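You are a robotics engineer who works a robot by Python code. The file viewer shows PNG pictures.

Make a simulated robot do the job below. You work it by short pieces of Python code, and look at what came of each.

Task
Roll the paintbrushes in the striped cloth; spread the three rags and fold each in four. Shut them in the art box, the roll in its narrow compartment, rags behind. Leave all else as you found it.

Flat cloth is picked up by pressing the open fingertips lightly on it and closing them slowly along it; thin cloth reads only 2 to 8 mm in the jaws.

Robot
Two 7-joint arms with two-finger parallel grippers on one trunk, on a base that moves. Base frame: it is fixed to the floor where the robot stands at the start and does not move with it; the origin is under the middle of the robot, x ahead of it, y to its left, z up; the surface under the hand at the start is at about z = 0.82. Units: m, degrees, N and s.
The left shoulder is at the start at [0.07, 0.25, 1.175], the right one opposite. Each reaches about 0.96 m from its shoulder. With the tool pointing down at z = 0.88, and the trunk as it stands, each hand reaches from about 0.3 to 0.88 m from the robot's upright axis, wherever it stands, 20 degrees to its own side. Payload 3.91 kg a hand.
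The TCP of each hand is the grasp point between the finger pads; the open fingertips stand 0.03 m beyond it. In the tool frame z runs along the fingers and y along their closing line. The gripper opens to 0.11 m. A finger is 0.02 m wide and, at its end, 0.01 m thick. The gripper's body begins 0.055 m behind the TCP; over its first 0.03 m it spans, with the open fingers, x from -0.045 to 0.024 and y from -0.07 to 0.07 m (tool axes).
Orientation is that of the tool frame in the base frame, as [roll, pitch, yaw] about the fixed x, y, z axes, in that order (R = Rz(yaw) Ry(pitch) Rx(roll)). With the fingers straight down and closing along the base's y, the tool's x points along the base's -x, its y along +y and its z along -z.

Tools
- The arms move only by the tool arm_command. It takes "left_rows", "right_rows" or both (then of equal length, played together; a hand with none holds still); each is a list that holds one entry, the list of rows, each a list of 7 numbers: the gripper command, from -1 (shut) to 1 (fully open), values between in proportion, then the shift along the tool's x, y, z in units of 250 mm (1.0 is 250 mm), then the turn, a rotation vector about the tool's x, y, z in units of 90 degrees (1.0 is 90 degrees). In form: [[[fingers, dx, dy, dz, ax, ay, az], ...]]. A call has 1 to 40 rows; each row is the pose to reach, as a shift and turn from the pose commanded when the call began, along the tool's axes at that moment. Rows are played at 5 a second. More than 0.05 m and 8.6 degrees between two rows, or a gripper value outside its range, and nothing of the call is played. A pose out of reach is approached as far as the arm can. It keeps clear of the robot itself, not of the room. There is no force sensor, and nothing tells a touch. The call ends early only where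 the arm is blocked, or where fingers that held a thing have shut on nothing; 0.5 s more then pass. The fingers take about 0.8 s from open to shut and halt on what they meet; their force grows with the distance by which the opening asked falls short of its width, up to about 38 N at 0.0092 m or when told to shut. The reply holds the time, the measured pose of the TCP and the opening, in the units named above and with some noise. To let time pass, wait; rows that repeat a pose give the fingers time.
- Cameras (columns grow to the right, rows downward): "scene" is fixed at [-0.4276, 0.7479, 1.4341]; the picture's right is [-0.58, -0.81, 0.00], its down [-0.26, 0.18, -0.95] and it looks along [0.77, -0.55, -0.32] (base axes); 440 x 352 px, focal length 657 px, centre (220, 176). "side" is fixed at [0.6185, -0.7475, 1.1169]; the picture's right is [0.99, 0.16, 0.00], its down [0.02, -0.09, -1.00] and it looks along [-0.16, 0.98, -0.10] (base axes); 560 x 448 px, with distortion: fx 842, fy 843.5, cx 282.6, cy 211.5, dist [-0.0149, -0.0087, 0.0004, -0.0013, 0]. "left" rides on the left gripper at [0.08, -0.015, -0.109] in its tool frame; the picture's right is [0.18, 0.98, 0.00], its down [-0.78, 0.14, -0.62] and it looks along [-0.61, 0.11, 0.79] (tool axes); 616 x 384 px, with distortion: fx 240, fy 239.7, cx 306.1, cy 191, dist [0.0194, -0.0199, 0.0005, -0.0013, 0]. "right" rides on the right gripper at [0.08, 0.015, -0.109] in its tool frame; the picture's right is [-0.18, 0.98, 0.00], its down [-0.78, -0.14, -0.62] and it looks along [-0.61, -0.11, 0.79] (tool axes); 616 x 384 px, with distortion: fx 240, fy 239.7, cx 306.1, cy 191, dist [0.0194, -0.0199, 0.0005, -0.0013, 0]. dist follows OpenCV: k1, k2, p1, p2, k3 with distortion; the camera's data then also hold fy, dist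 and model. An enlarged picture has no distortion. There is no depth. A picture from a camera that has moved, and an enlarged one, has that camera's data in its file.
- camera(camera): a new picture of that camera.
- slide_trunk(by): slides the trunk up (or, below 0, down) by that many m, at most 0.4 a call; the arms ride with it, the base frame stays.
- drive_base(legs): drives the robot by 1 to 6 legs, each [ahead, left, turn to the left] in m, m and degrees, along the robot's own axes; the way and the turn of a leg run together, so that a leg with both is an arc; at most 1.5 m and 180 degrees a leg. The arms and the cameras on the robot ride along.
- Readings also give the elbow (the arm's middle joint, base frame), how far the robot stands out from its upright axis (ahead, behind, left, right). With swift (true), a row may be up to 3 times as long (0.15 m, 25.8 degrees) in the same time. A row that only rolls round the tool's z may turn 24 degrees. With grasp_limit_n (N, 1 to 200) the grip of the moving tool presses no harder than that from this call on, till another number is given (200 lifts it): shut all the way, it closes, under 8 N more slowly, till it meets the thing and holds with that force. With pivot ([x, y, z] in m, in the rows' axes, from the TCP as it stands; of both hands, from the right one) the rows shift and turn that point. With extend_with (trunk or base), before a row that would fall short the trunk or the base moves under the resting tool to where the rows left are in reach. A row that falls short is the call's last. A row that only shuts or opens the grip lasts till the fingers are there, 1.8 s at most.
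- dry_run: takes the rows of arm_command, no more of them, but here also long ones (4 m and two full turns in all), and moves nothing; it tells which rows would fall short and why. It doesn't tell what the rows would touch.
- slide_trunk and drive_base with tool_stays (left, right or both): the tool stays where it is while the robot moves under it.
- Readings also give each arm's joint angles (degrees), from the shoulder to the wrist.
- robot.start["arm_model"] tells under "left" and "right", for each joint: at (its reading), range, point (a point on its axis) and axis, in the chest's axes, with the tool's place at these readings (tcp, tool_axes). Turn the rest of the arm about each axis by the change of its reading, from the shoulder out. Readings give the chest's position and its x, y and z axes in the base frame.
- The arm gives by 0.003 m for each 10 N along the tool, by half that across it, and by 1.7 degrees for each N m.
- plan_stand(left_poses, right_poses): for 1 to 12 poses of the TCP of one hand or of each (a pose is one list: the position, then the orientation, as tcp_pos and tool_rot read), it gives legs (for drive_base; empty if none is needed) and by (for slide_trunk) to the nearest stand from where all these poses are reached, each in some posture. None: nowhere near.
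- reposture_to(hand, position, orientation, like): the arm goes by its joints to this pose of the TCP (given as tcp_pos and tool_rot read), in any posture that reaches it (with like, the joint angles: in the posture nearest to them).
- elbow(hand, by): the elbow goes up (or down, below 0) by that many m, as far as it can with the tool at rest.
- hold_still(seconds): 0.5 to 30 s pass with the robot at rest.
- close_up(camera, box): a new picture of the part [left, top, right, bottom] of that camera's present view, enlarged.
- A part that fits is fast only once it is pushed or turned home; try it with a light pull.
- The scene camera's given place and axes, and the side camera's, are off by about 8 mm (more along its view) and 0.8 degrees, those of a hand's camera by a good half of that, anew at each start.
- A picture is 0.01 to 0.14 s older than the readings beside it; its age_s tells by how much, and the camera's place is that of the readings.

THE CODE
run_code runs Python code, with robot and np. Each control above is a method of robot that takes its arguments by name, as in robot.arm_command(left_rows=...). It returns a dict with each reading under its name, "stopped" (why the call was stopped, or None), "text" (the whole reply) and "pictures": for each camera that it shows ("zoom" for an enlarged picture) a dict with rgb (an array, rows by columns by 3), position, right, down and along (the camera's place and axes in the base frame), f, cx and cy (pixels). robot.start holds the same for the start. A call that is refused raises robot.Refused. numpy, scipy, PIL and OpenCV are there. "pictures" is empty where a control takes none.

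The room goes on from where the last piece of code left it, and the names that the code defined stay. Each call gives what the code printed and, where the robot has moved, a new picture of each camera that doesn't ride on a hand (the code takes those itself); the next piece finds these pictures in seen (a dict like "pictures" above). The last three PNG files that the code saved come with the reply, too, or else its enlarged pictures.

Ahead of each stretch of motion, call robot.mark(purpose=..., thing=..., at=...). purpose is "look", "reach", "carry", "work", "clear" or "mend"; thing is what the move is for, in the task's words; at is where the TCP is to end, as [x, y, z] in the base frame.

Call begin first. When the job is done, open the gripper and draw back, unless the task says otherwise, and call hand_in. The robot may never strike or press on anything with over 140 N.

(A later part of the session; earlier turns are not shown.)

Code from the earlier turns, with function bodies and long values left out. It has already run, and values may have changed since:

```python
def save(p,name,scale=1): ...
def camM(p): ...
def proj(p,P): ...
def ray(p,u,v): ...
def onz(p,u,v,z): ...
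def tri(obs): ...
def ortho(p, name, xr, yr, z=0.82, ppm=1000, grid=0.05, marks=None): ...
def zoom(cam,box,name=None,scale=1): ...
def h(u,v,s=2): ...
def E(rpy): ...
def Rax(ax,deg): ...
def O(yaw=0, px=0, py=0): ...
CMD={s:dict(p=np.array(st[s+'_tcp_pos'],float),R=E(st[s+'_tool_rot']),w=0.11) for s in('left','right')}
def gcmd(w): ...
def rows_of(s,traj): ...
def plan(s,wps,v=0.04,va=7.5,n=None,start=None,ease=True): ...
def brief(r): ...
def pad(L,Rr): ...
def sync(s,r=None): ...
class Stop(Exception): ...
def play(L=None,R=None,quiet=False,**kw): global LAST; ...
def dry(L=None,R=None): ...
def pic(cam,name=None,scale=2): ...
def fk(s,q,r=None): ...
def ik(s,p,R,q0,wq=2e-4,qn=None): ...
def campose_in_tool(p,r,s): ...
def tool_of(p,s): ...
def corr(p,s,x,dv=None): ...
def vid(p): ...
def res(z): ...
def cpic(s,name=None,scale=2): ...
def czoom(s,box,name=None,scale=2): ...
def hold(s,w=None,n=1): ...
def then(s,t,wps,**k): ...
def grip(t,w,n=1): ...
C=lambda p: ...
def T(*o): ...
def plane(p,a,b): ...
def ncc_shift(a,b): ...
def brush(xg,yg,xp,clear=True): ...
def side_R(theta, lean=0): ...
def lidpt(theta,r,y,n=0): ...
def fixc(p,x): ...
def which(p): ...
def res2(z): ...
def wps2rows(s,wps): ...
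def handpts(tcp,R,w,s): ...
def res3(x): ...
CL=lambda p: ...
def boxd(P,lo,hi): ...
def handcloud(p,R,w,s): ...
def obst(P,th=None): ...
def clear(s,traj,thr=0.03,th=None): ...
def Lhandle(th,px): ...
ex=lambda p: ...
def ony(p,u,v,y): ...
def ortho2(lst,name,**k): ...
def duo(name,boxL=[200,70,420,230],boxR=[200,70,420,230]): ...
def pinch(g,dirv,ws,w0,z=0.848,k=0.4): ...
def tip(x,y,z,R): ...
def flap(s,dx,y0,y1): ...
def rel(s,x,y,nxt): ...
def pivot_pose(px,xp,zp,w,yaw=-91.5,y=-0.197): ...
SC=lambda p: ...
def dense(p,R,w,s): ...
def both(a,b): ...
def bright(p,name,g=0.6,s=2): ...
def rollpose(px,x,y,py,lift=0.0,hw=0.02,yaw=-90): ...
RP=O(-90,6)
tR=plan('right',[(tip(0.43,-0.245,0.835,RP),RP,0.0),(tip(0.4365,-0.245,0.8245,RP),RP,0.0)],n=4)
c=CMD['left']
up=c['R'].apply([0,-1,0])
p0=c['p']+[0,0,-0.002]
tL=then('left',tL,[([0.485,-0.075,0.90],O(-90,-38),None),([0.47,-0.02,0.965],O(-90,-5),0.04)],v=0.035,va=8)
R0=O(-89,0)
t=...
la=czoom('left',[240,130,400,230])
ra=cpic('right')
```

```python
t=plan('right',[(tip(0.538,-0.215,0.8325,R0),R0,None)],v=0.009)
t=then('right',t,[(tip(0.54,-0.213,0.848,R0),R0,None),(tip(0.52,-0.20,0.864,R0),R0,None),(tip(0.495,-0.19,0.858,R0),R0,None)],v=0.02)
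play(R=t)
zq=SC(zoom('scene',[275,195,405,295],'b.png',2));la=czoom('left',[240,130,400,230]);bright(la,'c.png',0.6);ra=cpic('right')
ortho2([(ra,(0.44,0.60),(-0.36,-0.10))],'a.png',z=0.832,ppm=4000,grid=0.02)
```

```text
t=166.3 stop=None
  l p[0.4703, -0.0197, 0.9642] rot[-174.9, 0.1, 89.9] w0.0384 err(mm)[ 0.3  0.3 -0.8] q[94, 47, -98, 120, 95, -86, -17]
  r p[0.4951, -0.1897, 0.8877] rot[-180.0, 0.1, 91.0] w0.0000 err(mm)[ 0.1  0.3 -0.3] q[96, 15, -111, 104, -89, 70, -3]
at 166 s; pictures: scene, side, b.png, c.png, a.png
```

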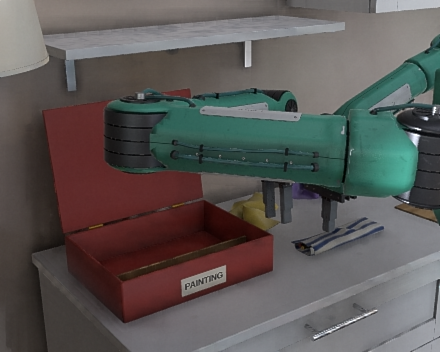

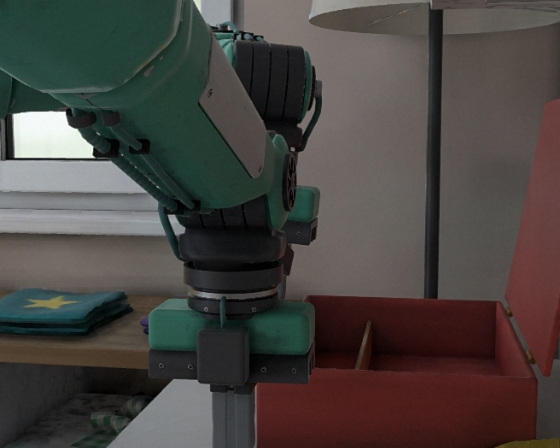

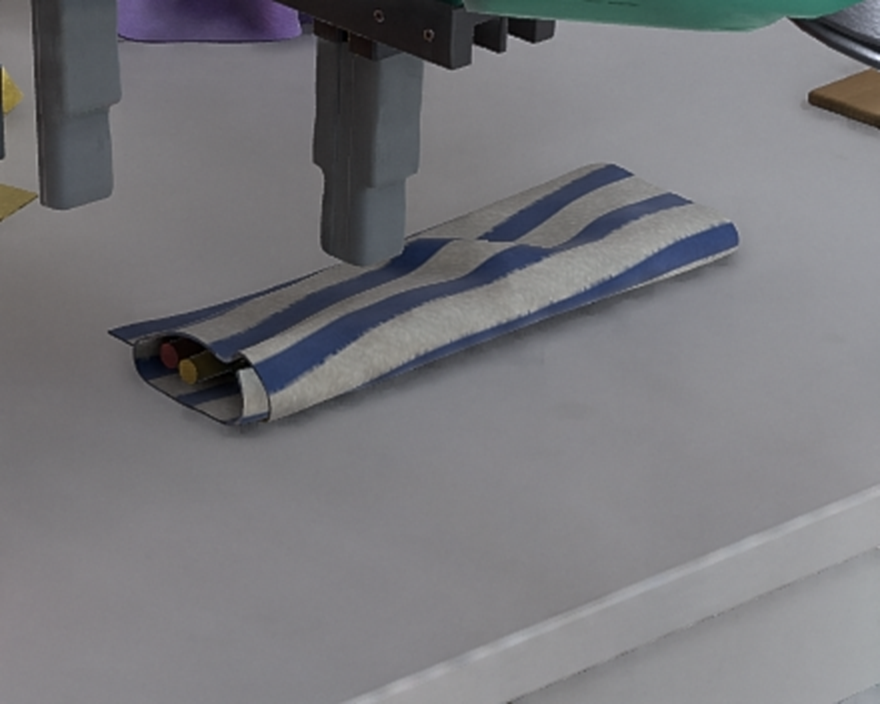

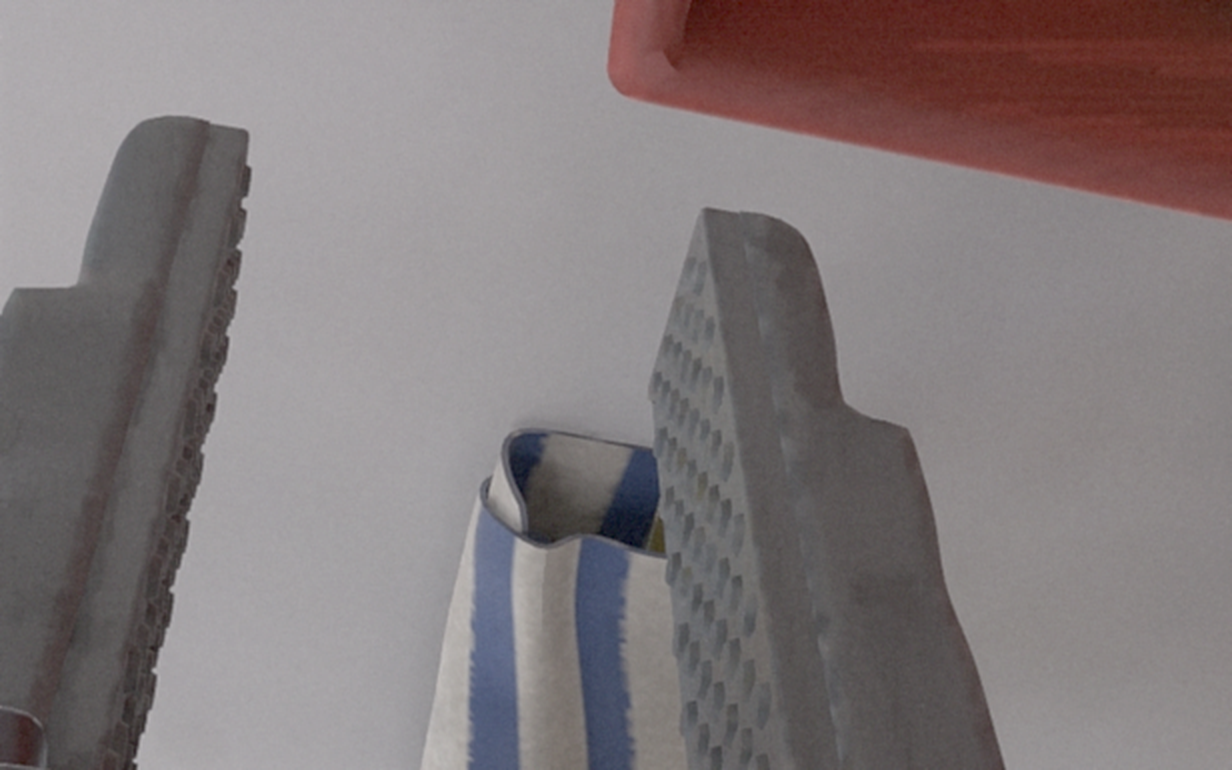

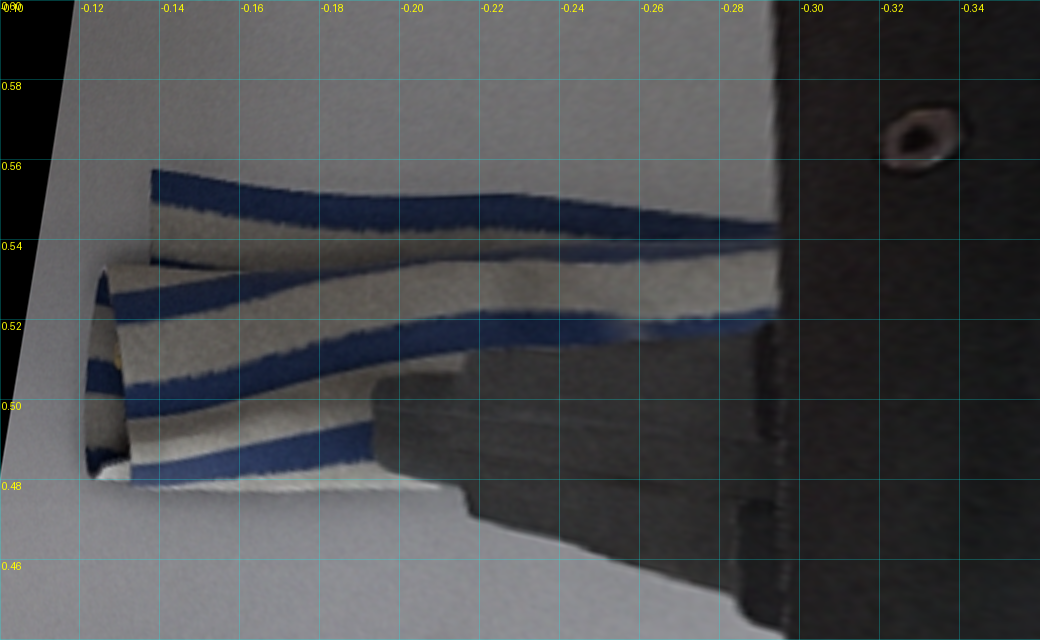

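```python
t=plan('right',[(tip(0.489,-0.195,0.845,R0),R0,None),(tip(0.491,-0.195,0.8365,R0),R0,None),(tip(0.499,-0.195,0.8338,R0),R0,None),(tip(0.53,-0.195,0.8335,R0),R0,None)],v=0.009)
robot.mark(purpose='work',thing='striped cloth',at=tip(0.565,-0.195,0.8335,R0).round(3).tolist())
play(R=t)
zq=SC(zoom('scene',[265,190,395,290],'b.png',2));ra=cpic('right');bright(ra,'a.png',0.8)
```

```text
t=168.4 stop=None
  l p[0.4702, -0.0197, 0.9641] rot[-174.9, 0.1, 89.9] w0.0384 err(mm)[ 0.2  0.3 -0.9] q[94, 47, -98, 120, 94, -86, -17]
  r p[0.5304, -0.1946, 0.8644] rot[-179.9, 0.2, 90.9] w0.0000 err(mm)[0.4 0.4 0.9] q[93, 15, -112, 98, -90, 69, -8]
at 169 s; pictures: scene, side, b.png, a.png
```

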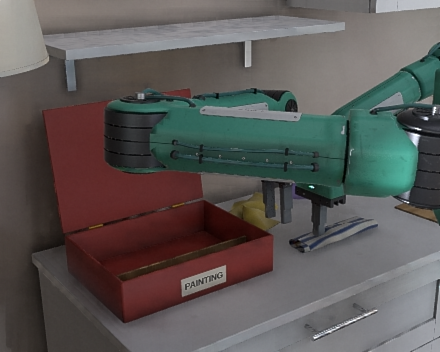

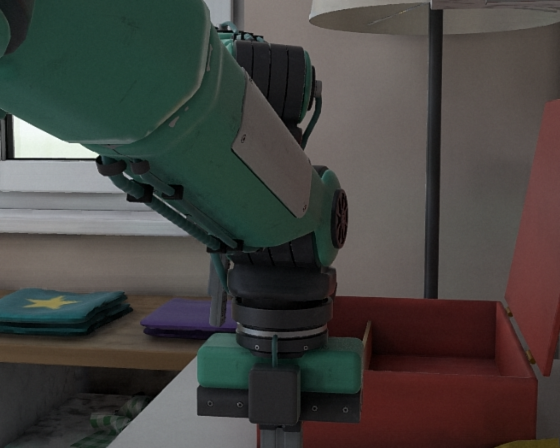

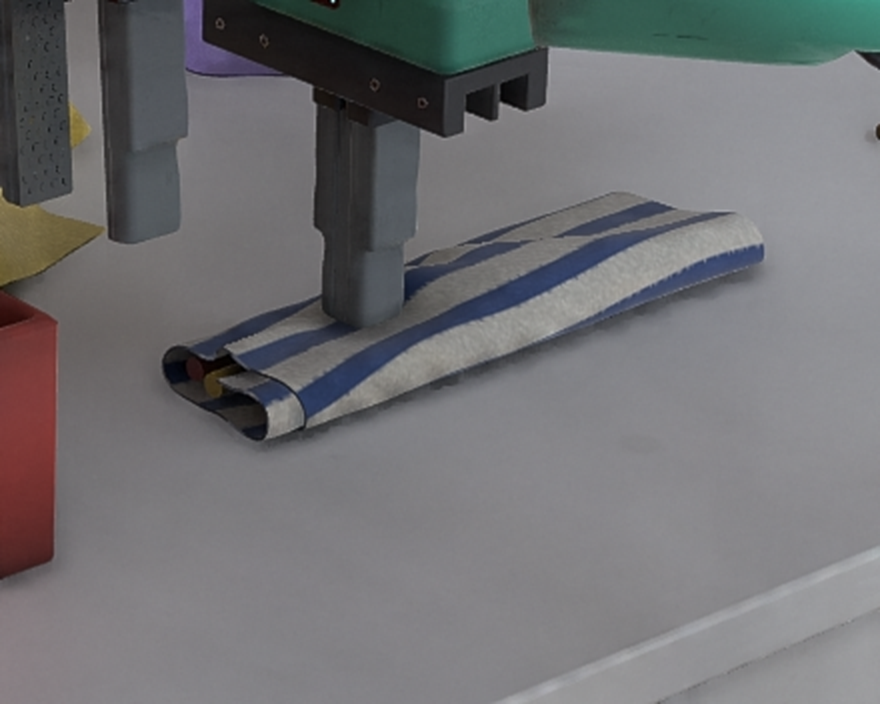

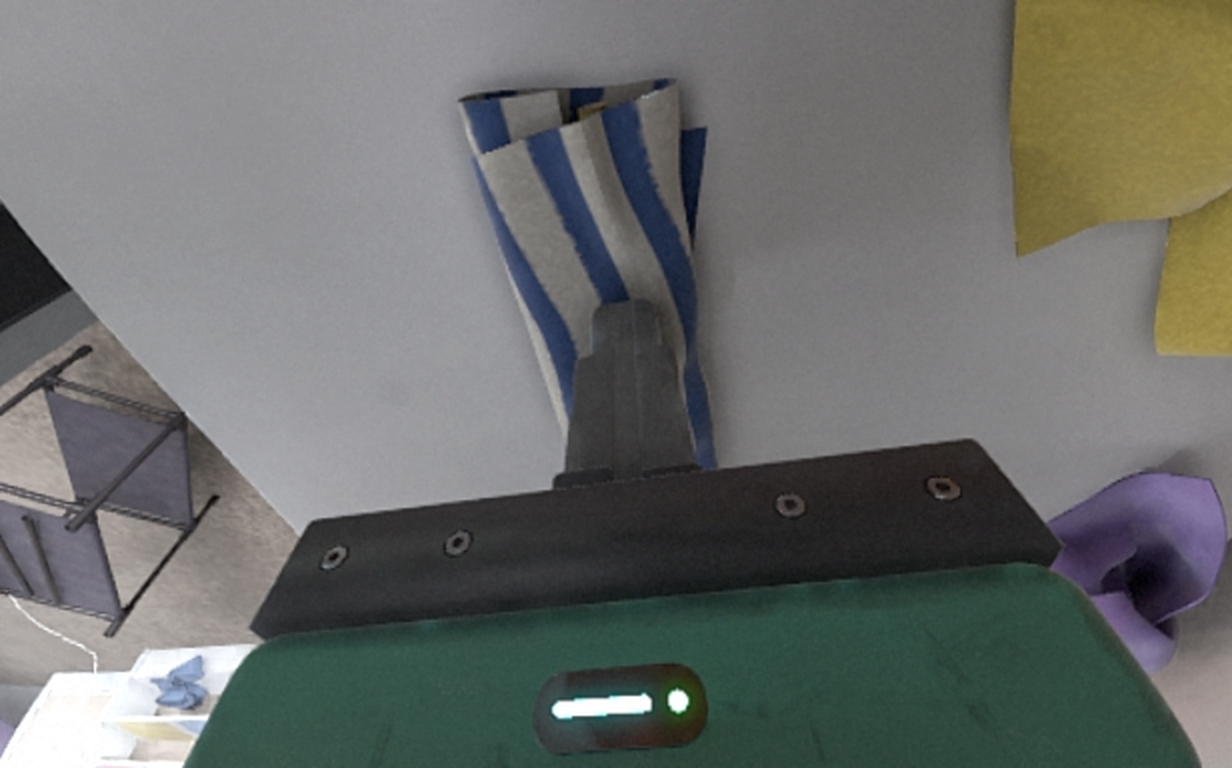

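```python
t=plan('right',[(tip(0.559,-0.195,0.8338,R0),R0,None)],v=0.009)
t=then('right',t,[(tip(0.561,-0.196,0.85,R0),R0,None),(tip(0.545,-0.20,0.866,R0),R0,None),(tip(0.522,-0.205,0.86,R0),R0,None)],v=0.02)
play(R=t)
zq=SC(zoom('scene',[265,190,395,290],'b.png',2));ra=cpic('right');lf=cpic('left')
ortho2([(ra,(0.47,0.62),(-0.36,-0.10))],'a.png',z=0.832,ppm=4000,grid=0.02)
```

```text
t=170.9 stop=None
  l p[0.4703, -0.0196, 0.9642] rot[-174.9, 0.1, 89.9] w0.0384 err(mm)[ 0.3  0.4 -0.8] q[94, 47, -98, 120, 95, -86, -17]
  r p[0.5224, -0.204, 0.89] rot[-180.0, 0.1, 91.0] w0.0000 err(mm)[0.4 1.  0. ] q[96, 17, -111, 101, -88, 70, -8]
at 171 s; pictures: scene, side, b.png, a.png
```

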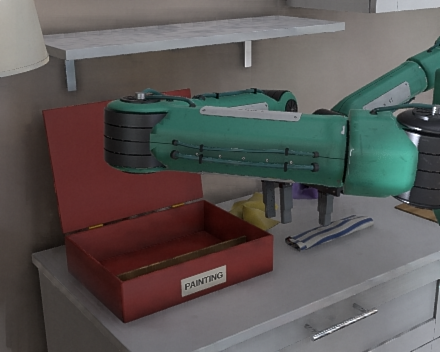

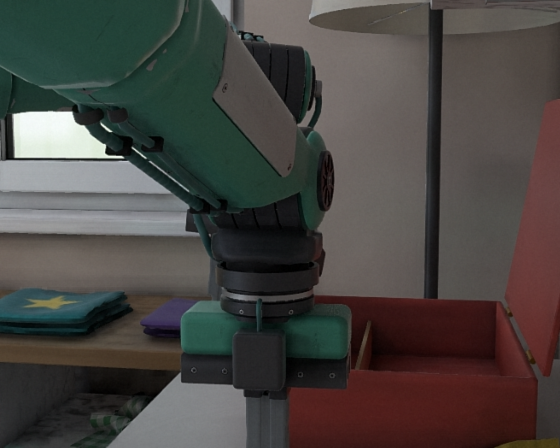

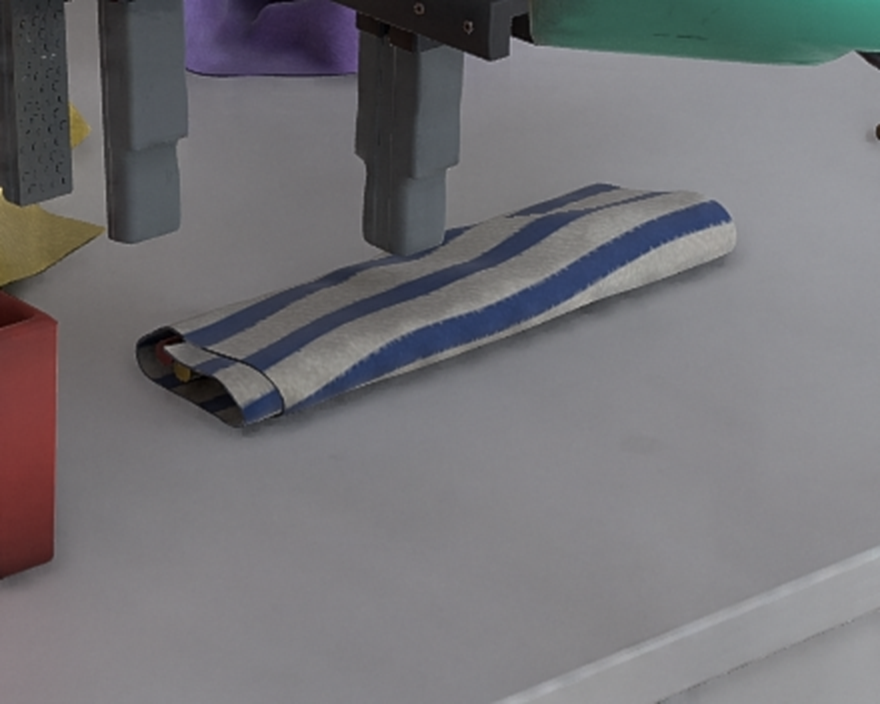

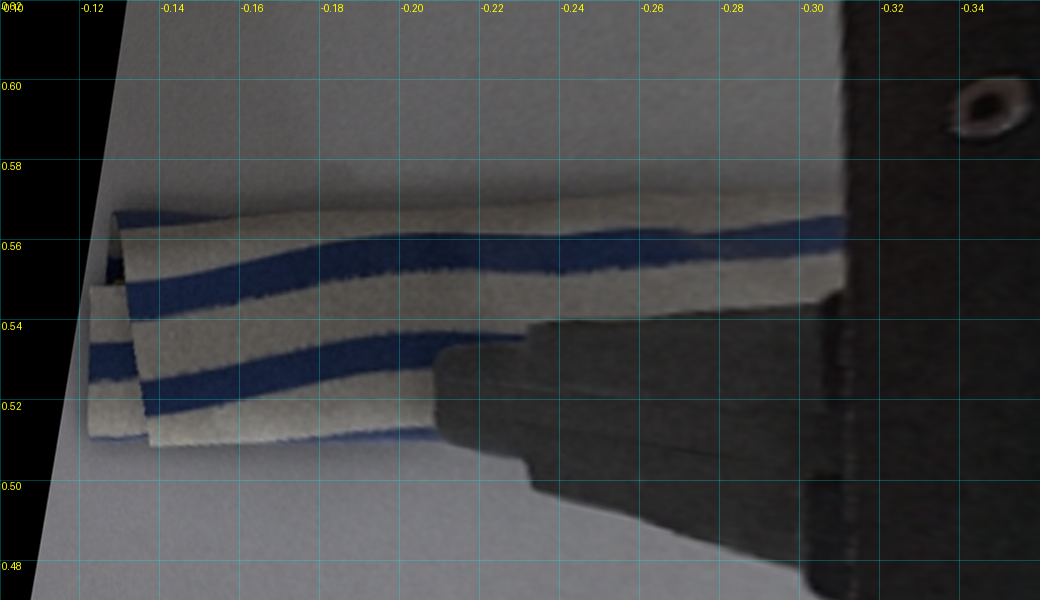

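```python
R1=O(-88.5,1);yc=-0.222
tR=plan('right',[([0.53,-0.28,0.925],O(-80),0.02),([0.58,-0.44,0.97],O(-50),0.05)],v=0.04)
tL=plan('left',[([0.49,-0.06,0.955],O(-90,-3),0.05),([0.53,-0.18,0.915],R1,0.075),(tip(0.5395,yc,0.855,R1),R1,0.078)],n=len(tR)+3)
clear('left',tL);clear('right',tR,0.05);both(tL,tR)
robot.mark(purpose='reach',thing='roll',at=tip(0.5395,yc,0.8215,R1).round(3).tolist())
play(L=tL,R=tR)
ra=cpic('right','a.png');lf=cpic('left','b.png')
ortho2([(lf,(0.47,0.62),(-0.36,-0.10))],'c.png',z=0.832,ppm=4000,grid=0.02)
```

```text
left n=11 {}
right n=8 {}
hands (0.034, 'body', 'cam', 0)
t=174.3 stop=None
  l p[0.5392, -0.2218, 0.8842] rot[179.0, 0.1, 91.4] w0.0773 err(mm)[ 0.2  0.2 -0.8] q[87, 15, -100, 97, 84, -79, -6]
  r p[0.5801, -0.4399, 0.9696] rot[179.8, -0.1, 129.9] w0.0500 err(mm)[ 0.1  0.1 -0.4] q[104, 46, -110, 104, -83, 78, -74]
at 174 s; pictures: scene, side, a.png, b.png, c.png
```

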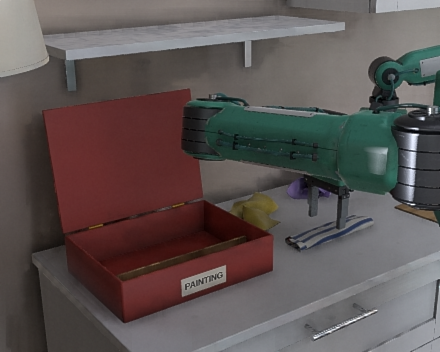

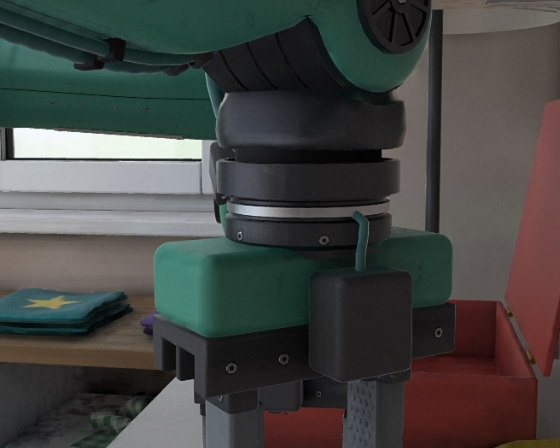

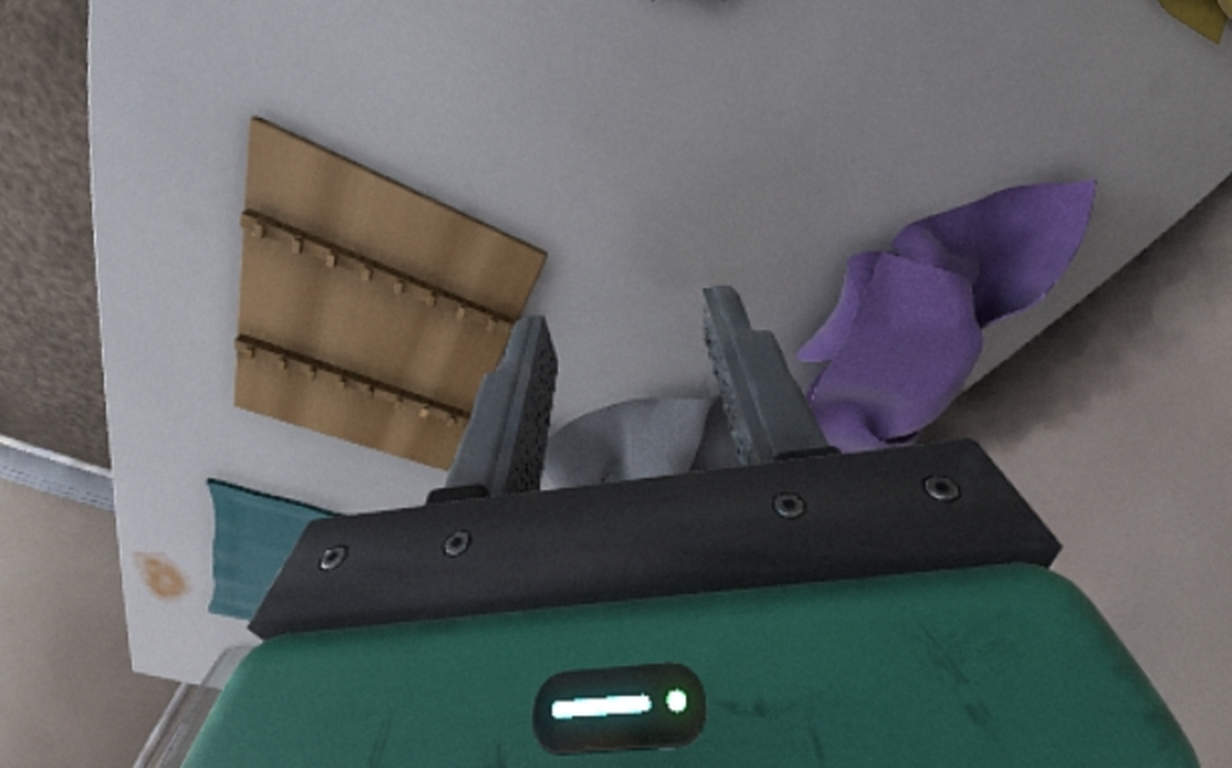

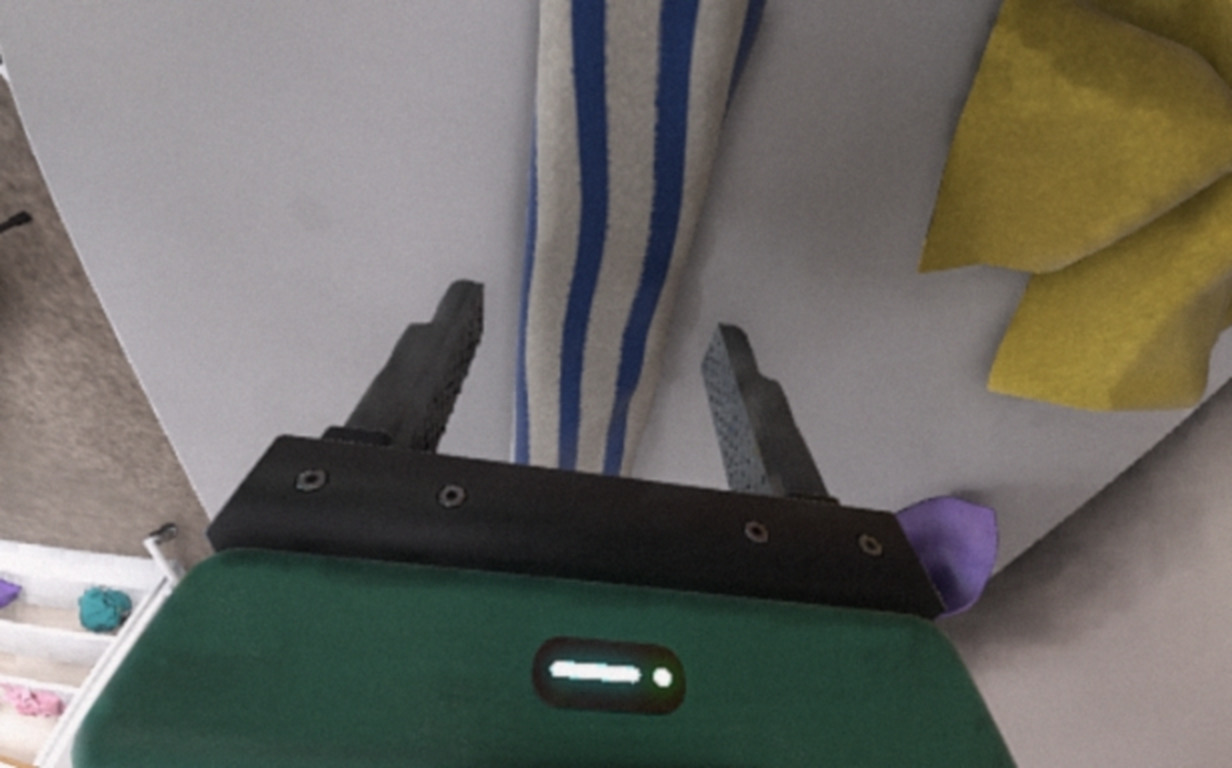

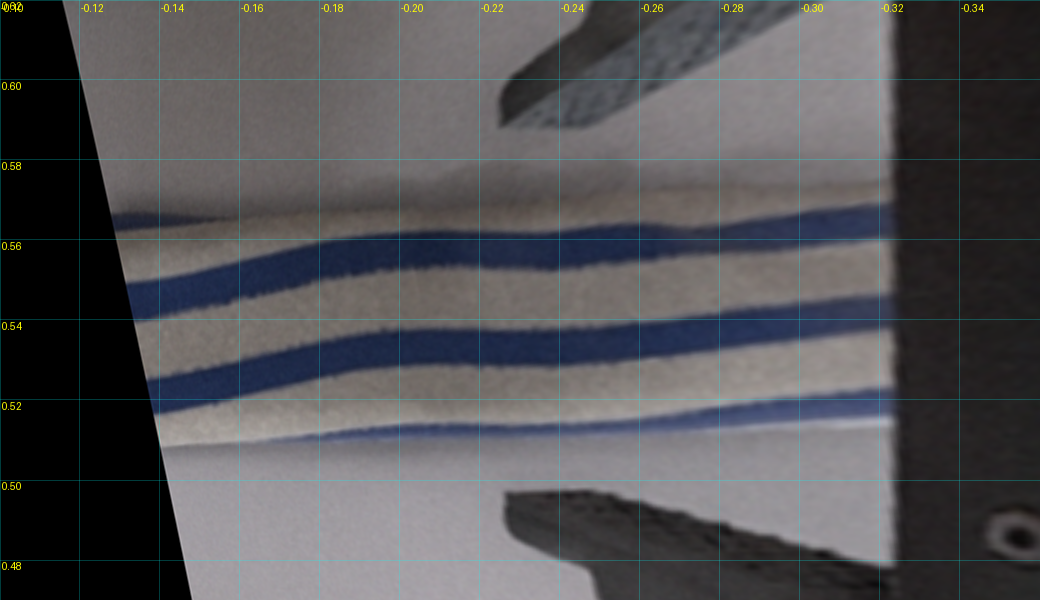

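```python
import inspect
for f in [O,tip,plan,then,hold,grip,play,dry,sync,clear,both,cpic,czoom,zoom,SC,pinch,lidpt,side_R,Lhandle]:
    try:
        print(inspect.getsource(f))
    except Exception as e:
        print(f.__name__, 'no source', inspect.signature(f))
print(CMD)
pl=cpic('left','pl')
ps=zoom('side',[130,200,430,400],'ps',2) if False else None
```

```text
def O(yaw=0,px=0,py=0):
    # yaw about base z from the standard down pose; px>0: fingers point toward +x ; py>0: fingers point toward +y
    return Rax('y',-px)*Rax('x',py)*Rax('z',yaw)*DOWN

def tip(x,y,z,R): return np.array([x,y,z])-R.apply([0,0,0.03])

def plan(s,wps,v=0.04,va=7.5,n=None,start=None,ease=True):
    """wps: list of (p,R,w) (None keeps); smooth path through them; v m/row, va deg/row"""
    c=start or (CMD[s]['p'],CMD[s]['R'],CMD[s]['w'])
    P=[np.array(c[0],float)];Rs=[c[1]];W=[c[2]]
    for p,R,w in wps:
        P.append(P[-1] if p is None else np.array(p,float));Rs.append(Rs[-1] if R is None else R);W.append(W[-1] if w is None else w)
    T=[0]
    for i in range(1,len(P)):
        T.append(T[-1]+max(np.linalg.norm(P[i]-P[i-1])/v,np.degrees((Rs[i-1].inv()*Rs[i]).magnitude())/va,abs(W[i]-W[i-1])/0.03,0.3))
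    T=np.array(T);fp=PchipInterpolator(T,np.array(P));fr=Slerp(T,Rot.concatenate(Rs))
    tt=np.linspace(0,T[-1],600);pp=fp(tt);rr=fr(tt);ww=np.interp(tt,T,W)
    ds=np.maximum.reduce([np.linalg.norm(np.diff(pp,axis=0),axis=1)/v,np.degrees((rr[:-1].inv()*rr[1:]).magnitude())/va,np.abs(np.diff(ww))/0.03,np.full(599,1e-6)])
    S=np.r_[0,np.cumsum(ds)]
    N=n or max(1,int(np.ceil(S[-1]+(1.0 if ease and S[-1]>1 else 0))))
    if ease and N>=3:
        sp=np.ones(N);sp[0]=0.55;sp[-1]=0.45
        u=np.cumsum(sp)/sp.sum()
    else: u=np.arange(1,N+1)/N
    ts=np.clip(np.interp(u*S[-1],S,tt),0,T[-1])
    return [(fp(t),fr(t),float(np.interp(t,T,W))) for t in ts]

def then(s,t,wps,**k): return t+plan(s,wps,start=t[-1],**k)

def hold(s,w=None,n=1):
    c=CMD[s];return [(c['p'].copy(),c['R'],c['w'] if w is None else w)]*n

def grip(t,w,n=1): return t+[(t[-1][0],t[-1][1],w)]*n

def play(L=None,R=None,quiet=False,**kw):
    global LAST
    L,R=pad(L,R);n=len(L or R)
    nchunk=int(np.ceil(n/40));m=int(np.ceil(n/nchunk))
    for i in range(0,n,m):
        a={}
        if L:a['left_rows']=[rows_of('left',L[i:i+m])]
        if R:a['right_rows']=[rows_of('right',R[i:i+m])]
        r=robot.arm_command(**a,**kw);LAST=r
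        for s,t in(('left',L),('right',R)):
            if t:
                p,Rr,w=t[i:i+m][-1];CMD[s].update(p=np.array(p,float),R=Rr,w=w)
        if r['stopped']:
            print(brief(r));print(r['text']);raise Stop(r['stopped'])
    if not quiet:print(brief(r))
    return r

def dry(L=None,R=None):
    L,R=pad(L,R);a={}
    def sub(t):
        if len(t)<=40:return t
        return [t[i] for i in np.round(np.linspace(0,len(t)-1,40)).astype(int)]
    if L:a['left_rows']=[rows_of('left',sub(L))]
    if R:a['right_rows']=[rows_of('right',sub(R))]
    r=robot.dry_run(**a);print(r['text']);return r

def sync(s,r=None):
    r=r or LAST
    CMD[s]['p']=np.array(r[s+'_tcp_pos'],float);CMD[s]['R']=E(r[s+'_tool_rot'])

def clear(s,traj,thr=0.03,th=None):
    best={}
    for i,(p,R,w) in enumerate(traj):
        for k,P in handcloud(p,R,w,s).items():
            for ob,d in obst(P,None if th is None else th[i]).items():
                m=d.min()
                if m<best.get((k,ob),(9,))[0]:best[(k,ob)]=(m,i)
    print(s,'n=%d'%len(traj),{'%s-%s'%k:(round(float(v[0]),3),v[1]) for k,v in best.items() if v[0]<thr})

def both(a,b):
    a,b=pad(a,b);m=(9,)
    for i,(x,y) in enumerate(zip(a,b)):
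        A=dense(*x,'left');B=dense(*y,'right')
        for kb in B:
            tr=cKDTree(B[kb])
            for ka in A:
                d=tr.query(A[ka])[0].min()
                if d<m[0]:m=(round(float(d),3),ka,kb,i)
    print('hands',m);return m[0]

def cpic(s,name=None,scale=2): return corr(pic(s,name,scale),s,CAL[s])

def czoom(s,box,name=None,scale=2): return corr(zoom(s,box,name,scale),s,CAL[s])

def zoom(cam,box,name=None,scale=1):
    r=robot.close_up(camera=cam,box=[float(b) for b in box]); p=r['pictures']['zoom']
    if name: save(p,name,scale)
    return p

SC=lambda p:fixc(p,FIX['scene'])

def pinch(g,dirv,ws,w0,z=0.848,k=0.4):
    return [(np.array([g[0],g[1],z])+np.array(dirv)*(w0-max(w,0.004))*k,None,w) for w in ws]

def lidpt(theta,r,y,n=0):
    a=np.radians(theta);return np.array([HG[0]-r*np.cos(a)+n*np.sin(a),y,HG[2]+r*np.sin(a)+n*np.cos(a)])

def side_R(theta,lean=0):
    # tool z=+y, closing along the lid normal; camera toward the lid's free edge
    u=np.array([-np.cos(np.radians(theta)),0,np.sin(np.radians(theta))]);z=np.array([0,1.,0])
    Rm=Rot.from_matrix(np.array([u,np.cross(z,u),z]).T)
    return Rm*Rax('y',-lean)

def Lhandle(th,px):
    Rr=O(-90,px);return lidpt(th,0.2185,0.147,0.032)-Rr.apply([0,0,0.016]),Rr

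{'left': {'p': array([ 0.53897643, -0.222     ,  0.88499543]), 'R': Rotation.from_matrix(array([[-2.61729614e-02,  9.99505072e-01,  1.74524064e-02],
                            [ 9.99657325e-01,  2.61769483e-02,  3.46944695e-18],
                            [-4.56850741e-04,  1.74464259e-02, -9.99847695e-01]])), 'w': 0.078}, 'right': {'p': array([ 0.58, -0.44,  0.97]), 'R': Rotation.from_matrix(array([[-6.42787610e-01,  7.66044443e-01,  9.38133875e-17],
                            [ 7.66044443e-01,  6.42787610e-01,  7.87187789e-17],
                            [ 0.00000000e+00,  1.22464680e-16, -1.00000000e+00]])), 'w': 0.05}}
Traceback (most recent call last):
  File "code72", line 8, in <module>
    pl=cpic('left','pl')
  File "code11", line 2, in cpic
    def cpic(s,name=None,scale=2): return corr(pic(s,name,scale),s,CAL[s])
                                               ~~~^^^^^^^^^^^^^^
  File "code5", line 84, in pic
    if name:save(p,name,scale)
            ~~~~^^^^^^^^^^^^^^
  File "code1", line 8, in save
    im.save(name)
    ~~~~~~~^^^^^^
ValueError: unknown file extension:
at 174 s; pictures: none, as the robot has not moved
```

```python
pl=cpic('left','pl.png')
ps=zoom('side',[60,200,420,420],'ps.png',2)
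pc=zoom('scene',[220,170,440,320],'pc.png',2)
```

```text
at 174 s; pictures: pl.png, ps.png, pc.png
```

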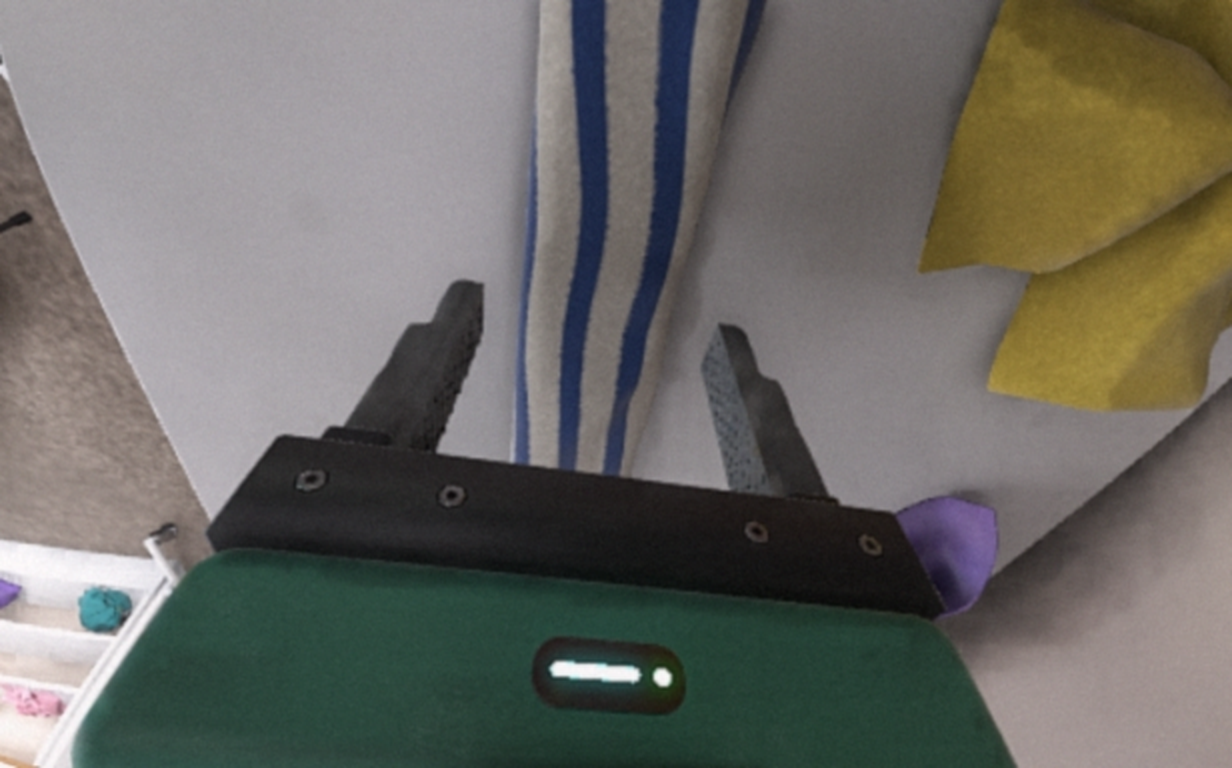

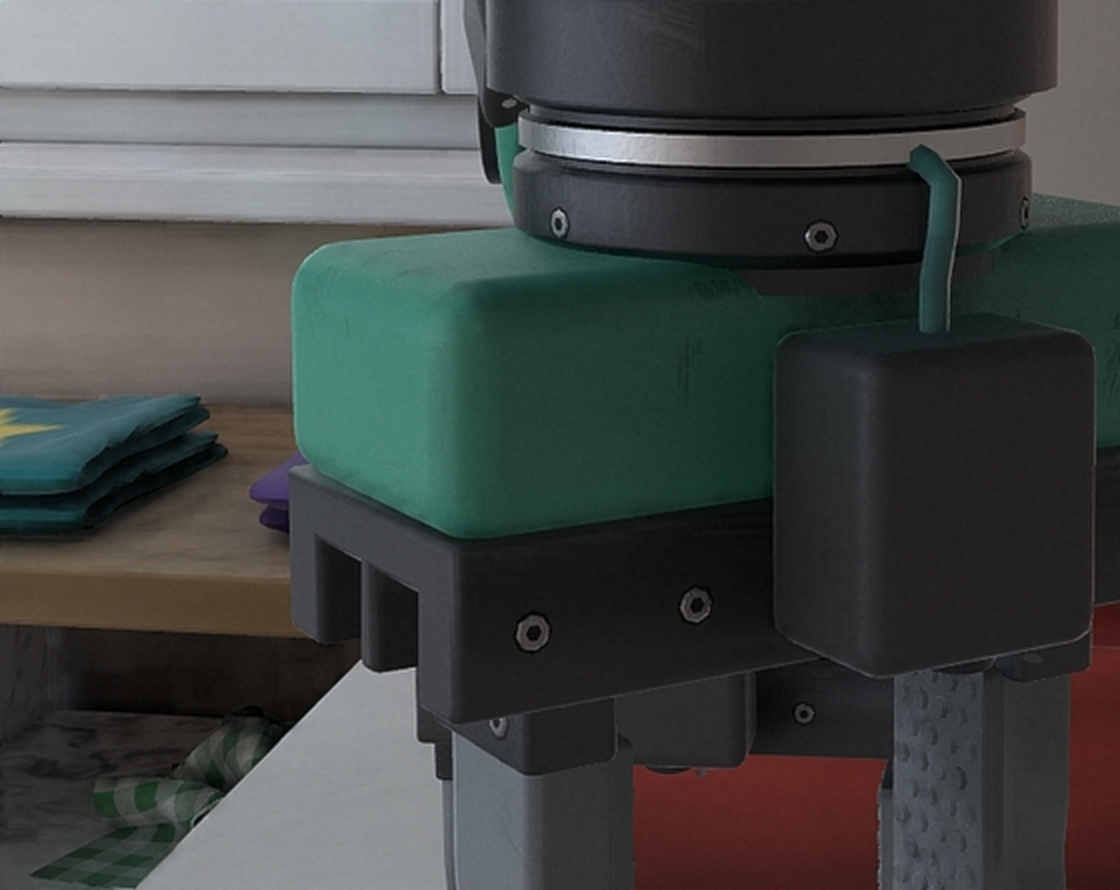

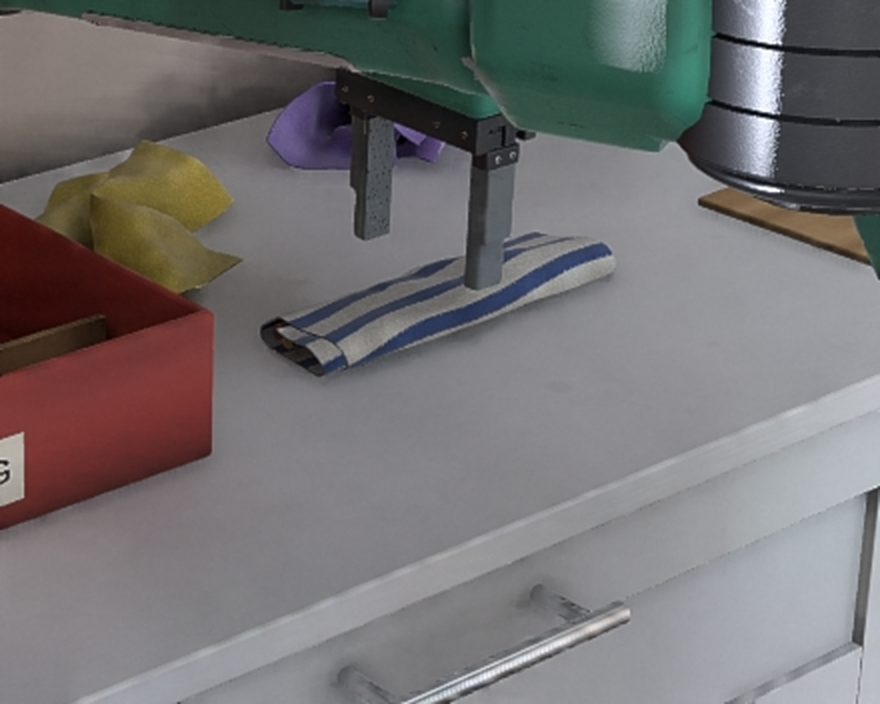

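```python
R1=O(-88.5,1)
robot.mark(purpose='reach',thing='roll of paintbrushes',at=[0.5395,yc,0.8512])
t=plan('left',[(np.array([0.5395,yc,0.8512]),R1,0.078)],v=0.015)
for w in [0.070,0.063,0.056,0.050,0.044,0.039,0.034]:
    t=grip(t,w)
r=play(L=t,grasp_limit_n=20)
pl=cpic('left','pl.png')
pc=zoom('scene',[260,200,400,300],'pc.png',2)
```

```text
t=178.0 stop=None
  l p[0.5398, -0.2219, 0.8512] rot[179.2, -0.1, 91.3] w0.0367 err(mm)[0.3 0.1 0. ] q[84, 15, -102, 95, 82, -77, -7]
  r p[0.5799, -0.44, 0.9697] rot[179.8, -0.1, 129.9] w0.0500 err(mm)[-0.1  0.  -0.3] q[104, 46, -110, 104, -83, 78, -74]
at 180 s; pictures: scene, side, pl.png, pc.png
```

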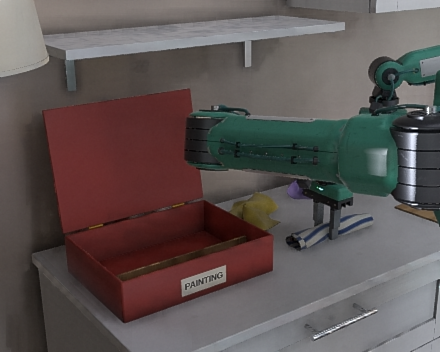

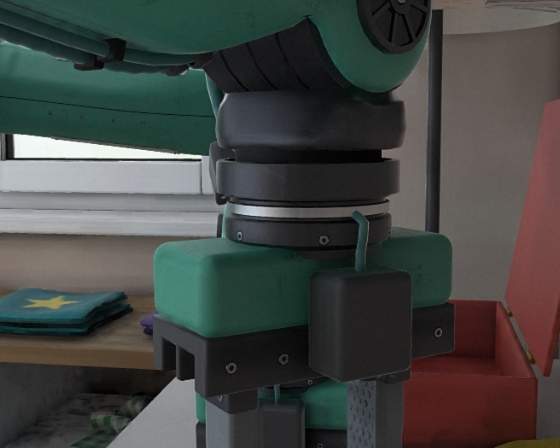

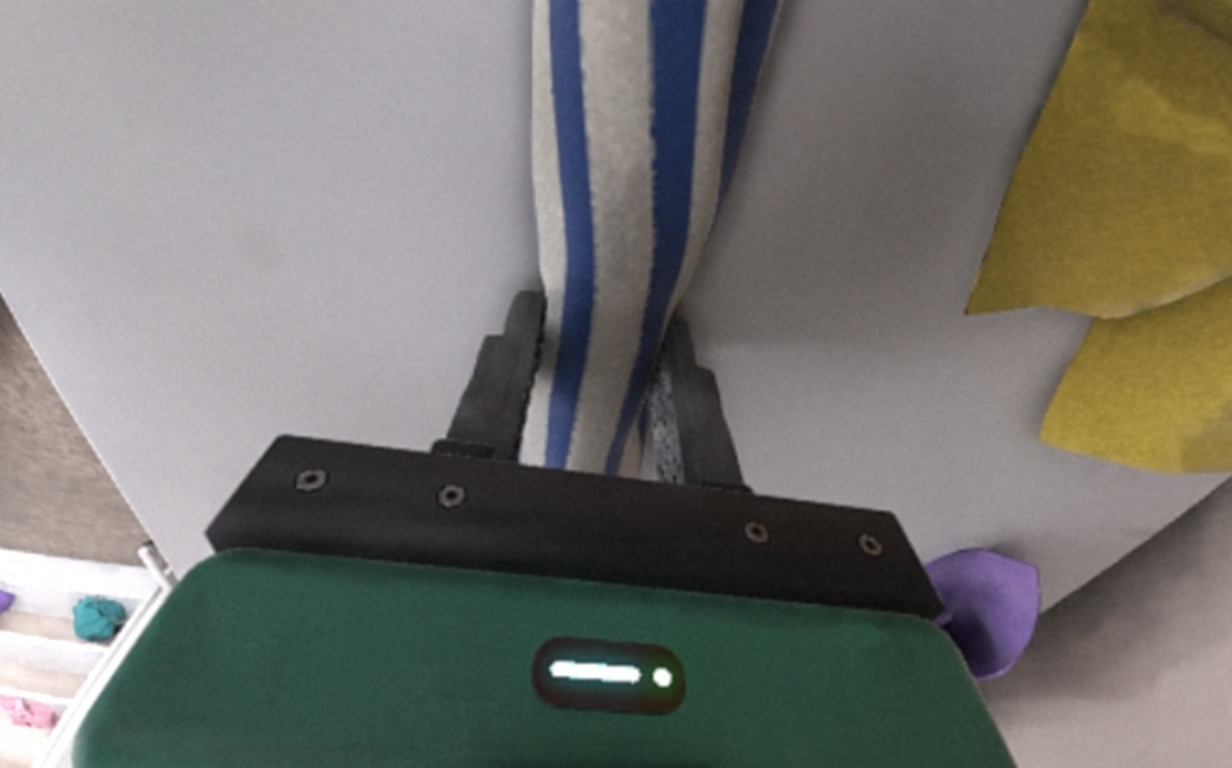

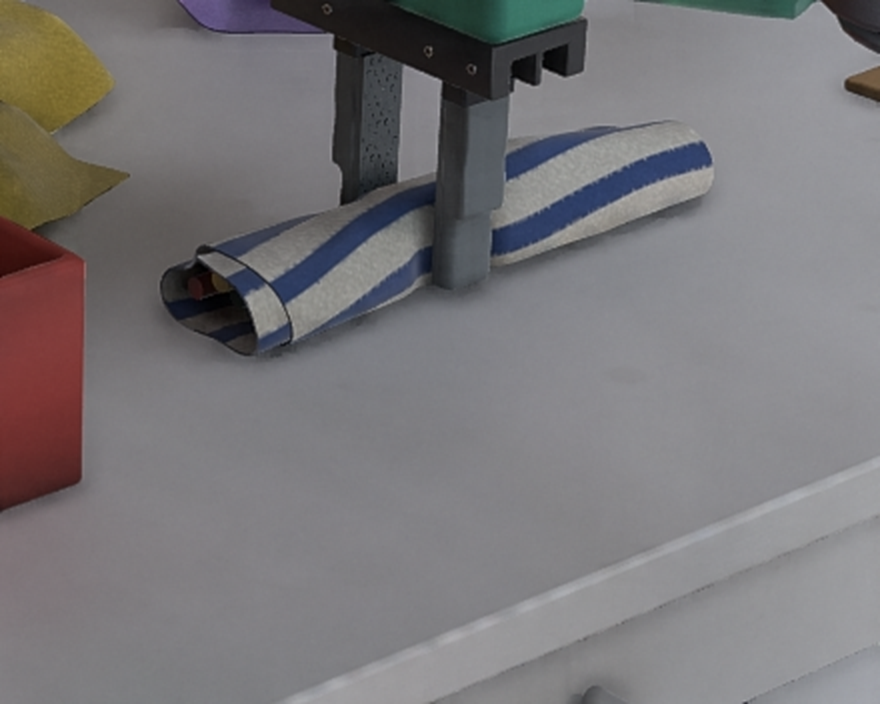

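```python
t=hold('left',0.029)
for w in [0.024,0.019,0.014,0.0]:
    t=grip(t,w)
r=play(L=t,grasp_limit_n=20)
pl=cpic('left','pl.png')
pc=zoom('scene',[260,200,400,300],'pc.png',2)
```

```text
t=181.0 stop=None
  l p[0.5403, -0.2219, 0.8525] rot[179.0, 0.1, 91.4] w0.0359 err(mm)[0.8 0.1 1.3] q[84, 15, -102, 95, 82, -77, -7]
  r p[0.5799, -0.4401, 0.9696] rot[179.8, -0.1, 129.9] w0.0500 err(mm)[-0.1 -0.1 -0.4] q[104, 46, -110, 104, -83, 78, -74]
at 181 s; pictures: scene, side, pl.png, pc.png
```

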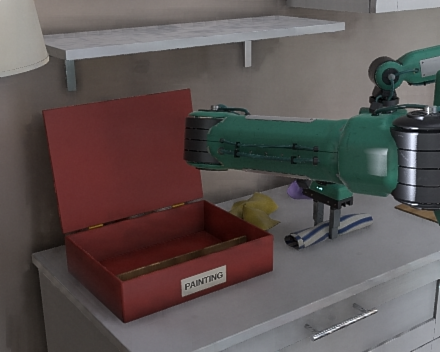

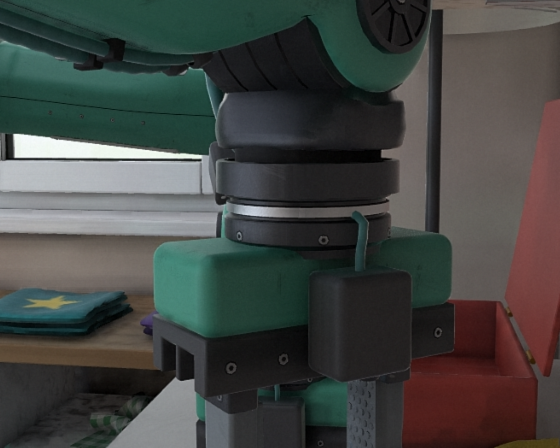

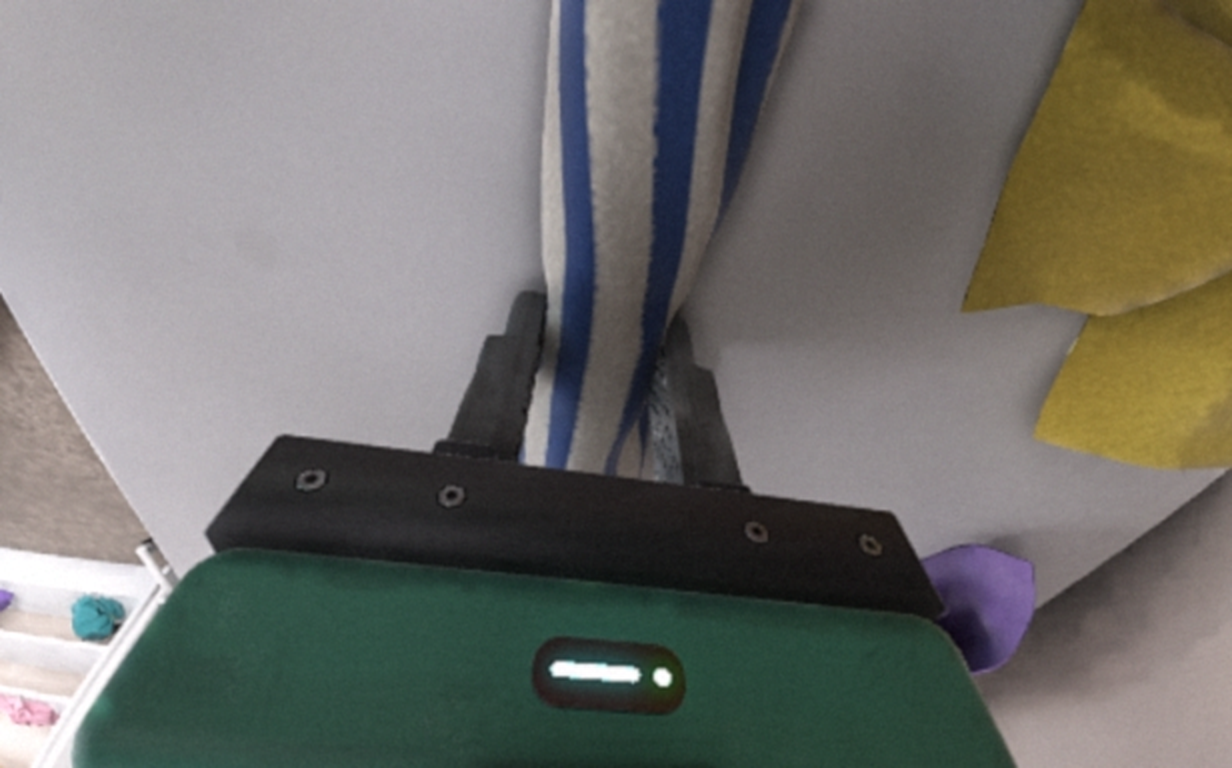

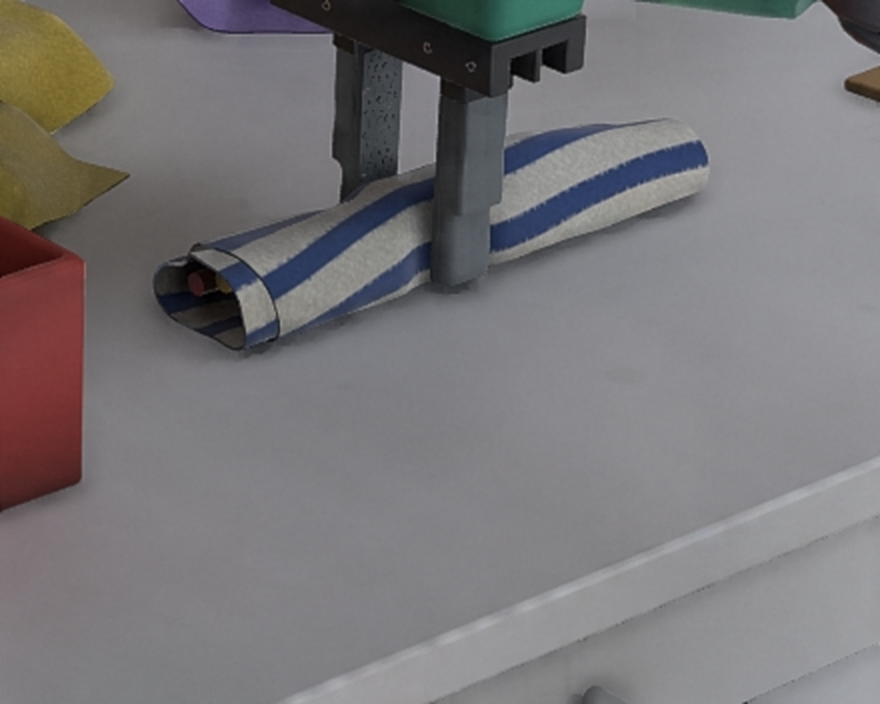

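```python
robot.mark(purpose='carry',thing='roll of paintbrushes',at=[0.523,0.157,0.86])
t=plan('left',[(np.array([0.540,yc,0.858]),R1,0.0)],n=3,ease=False)
r=play(L=t,grasp_limit_n=20)
pl=cpic('left','pl.png')
pc=zoom('scene',[260,200,400,300],'pc.png',2)
```

```text
t=182.6 stop=None
  l p[0.541, -0.2221, 0.8611] rot[178.8, 0.1, 91.4] w0.0158 err(mm)[ 1.  -0.1  3.1] q[85, 15, -101, 95, 82, -78, -7]
  r p[0.5799, -0.44, 0.9695] rot[179.8, -0.1, 129.9] w0.0500 err(mm)[-0.1  0.  -0.5] q[104, 46, -110, 104, -83, 78, -75]
at 183 s; pictures: scene, side, pl.png, pc.png
```

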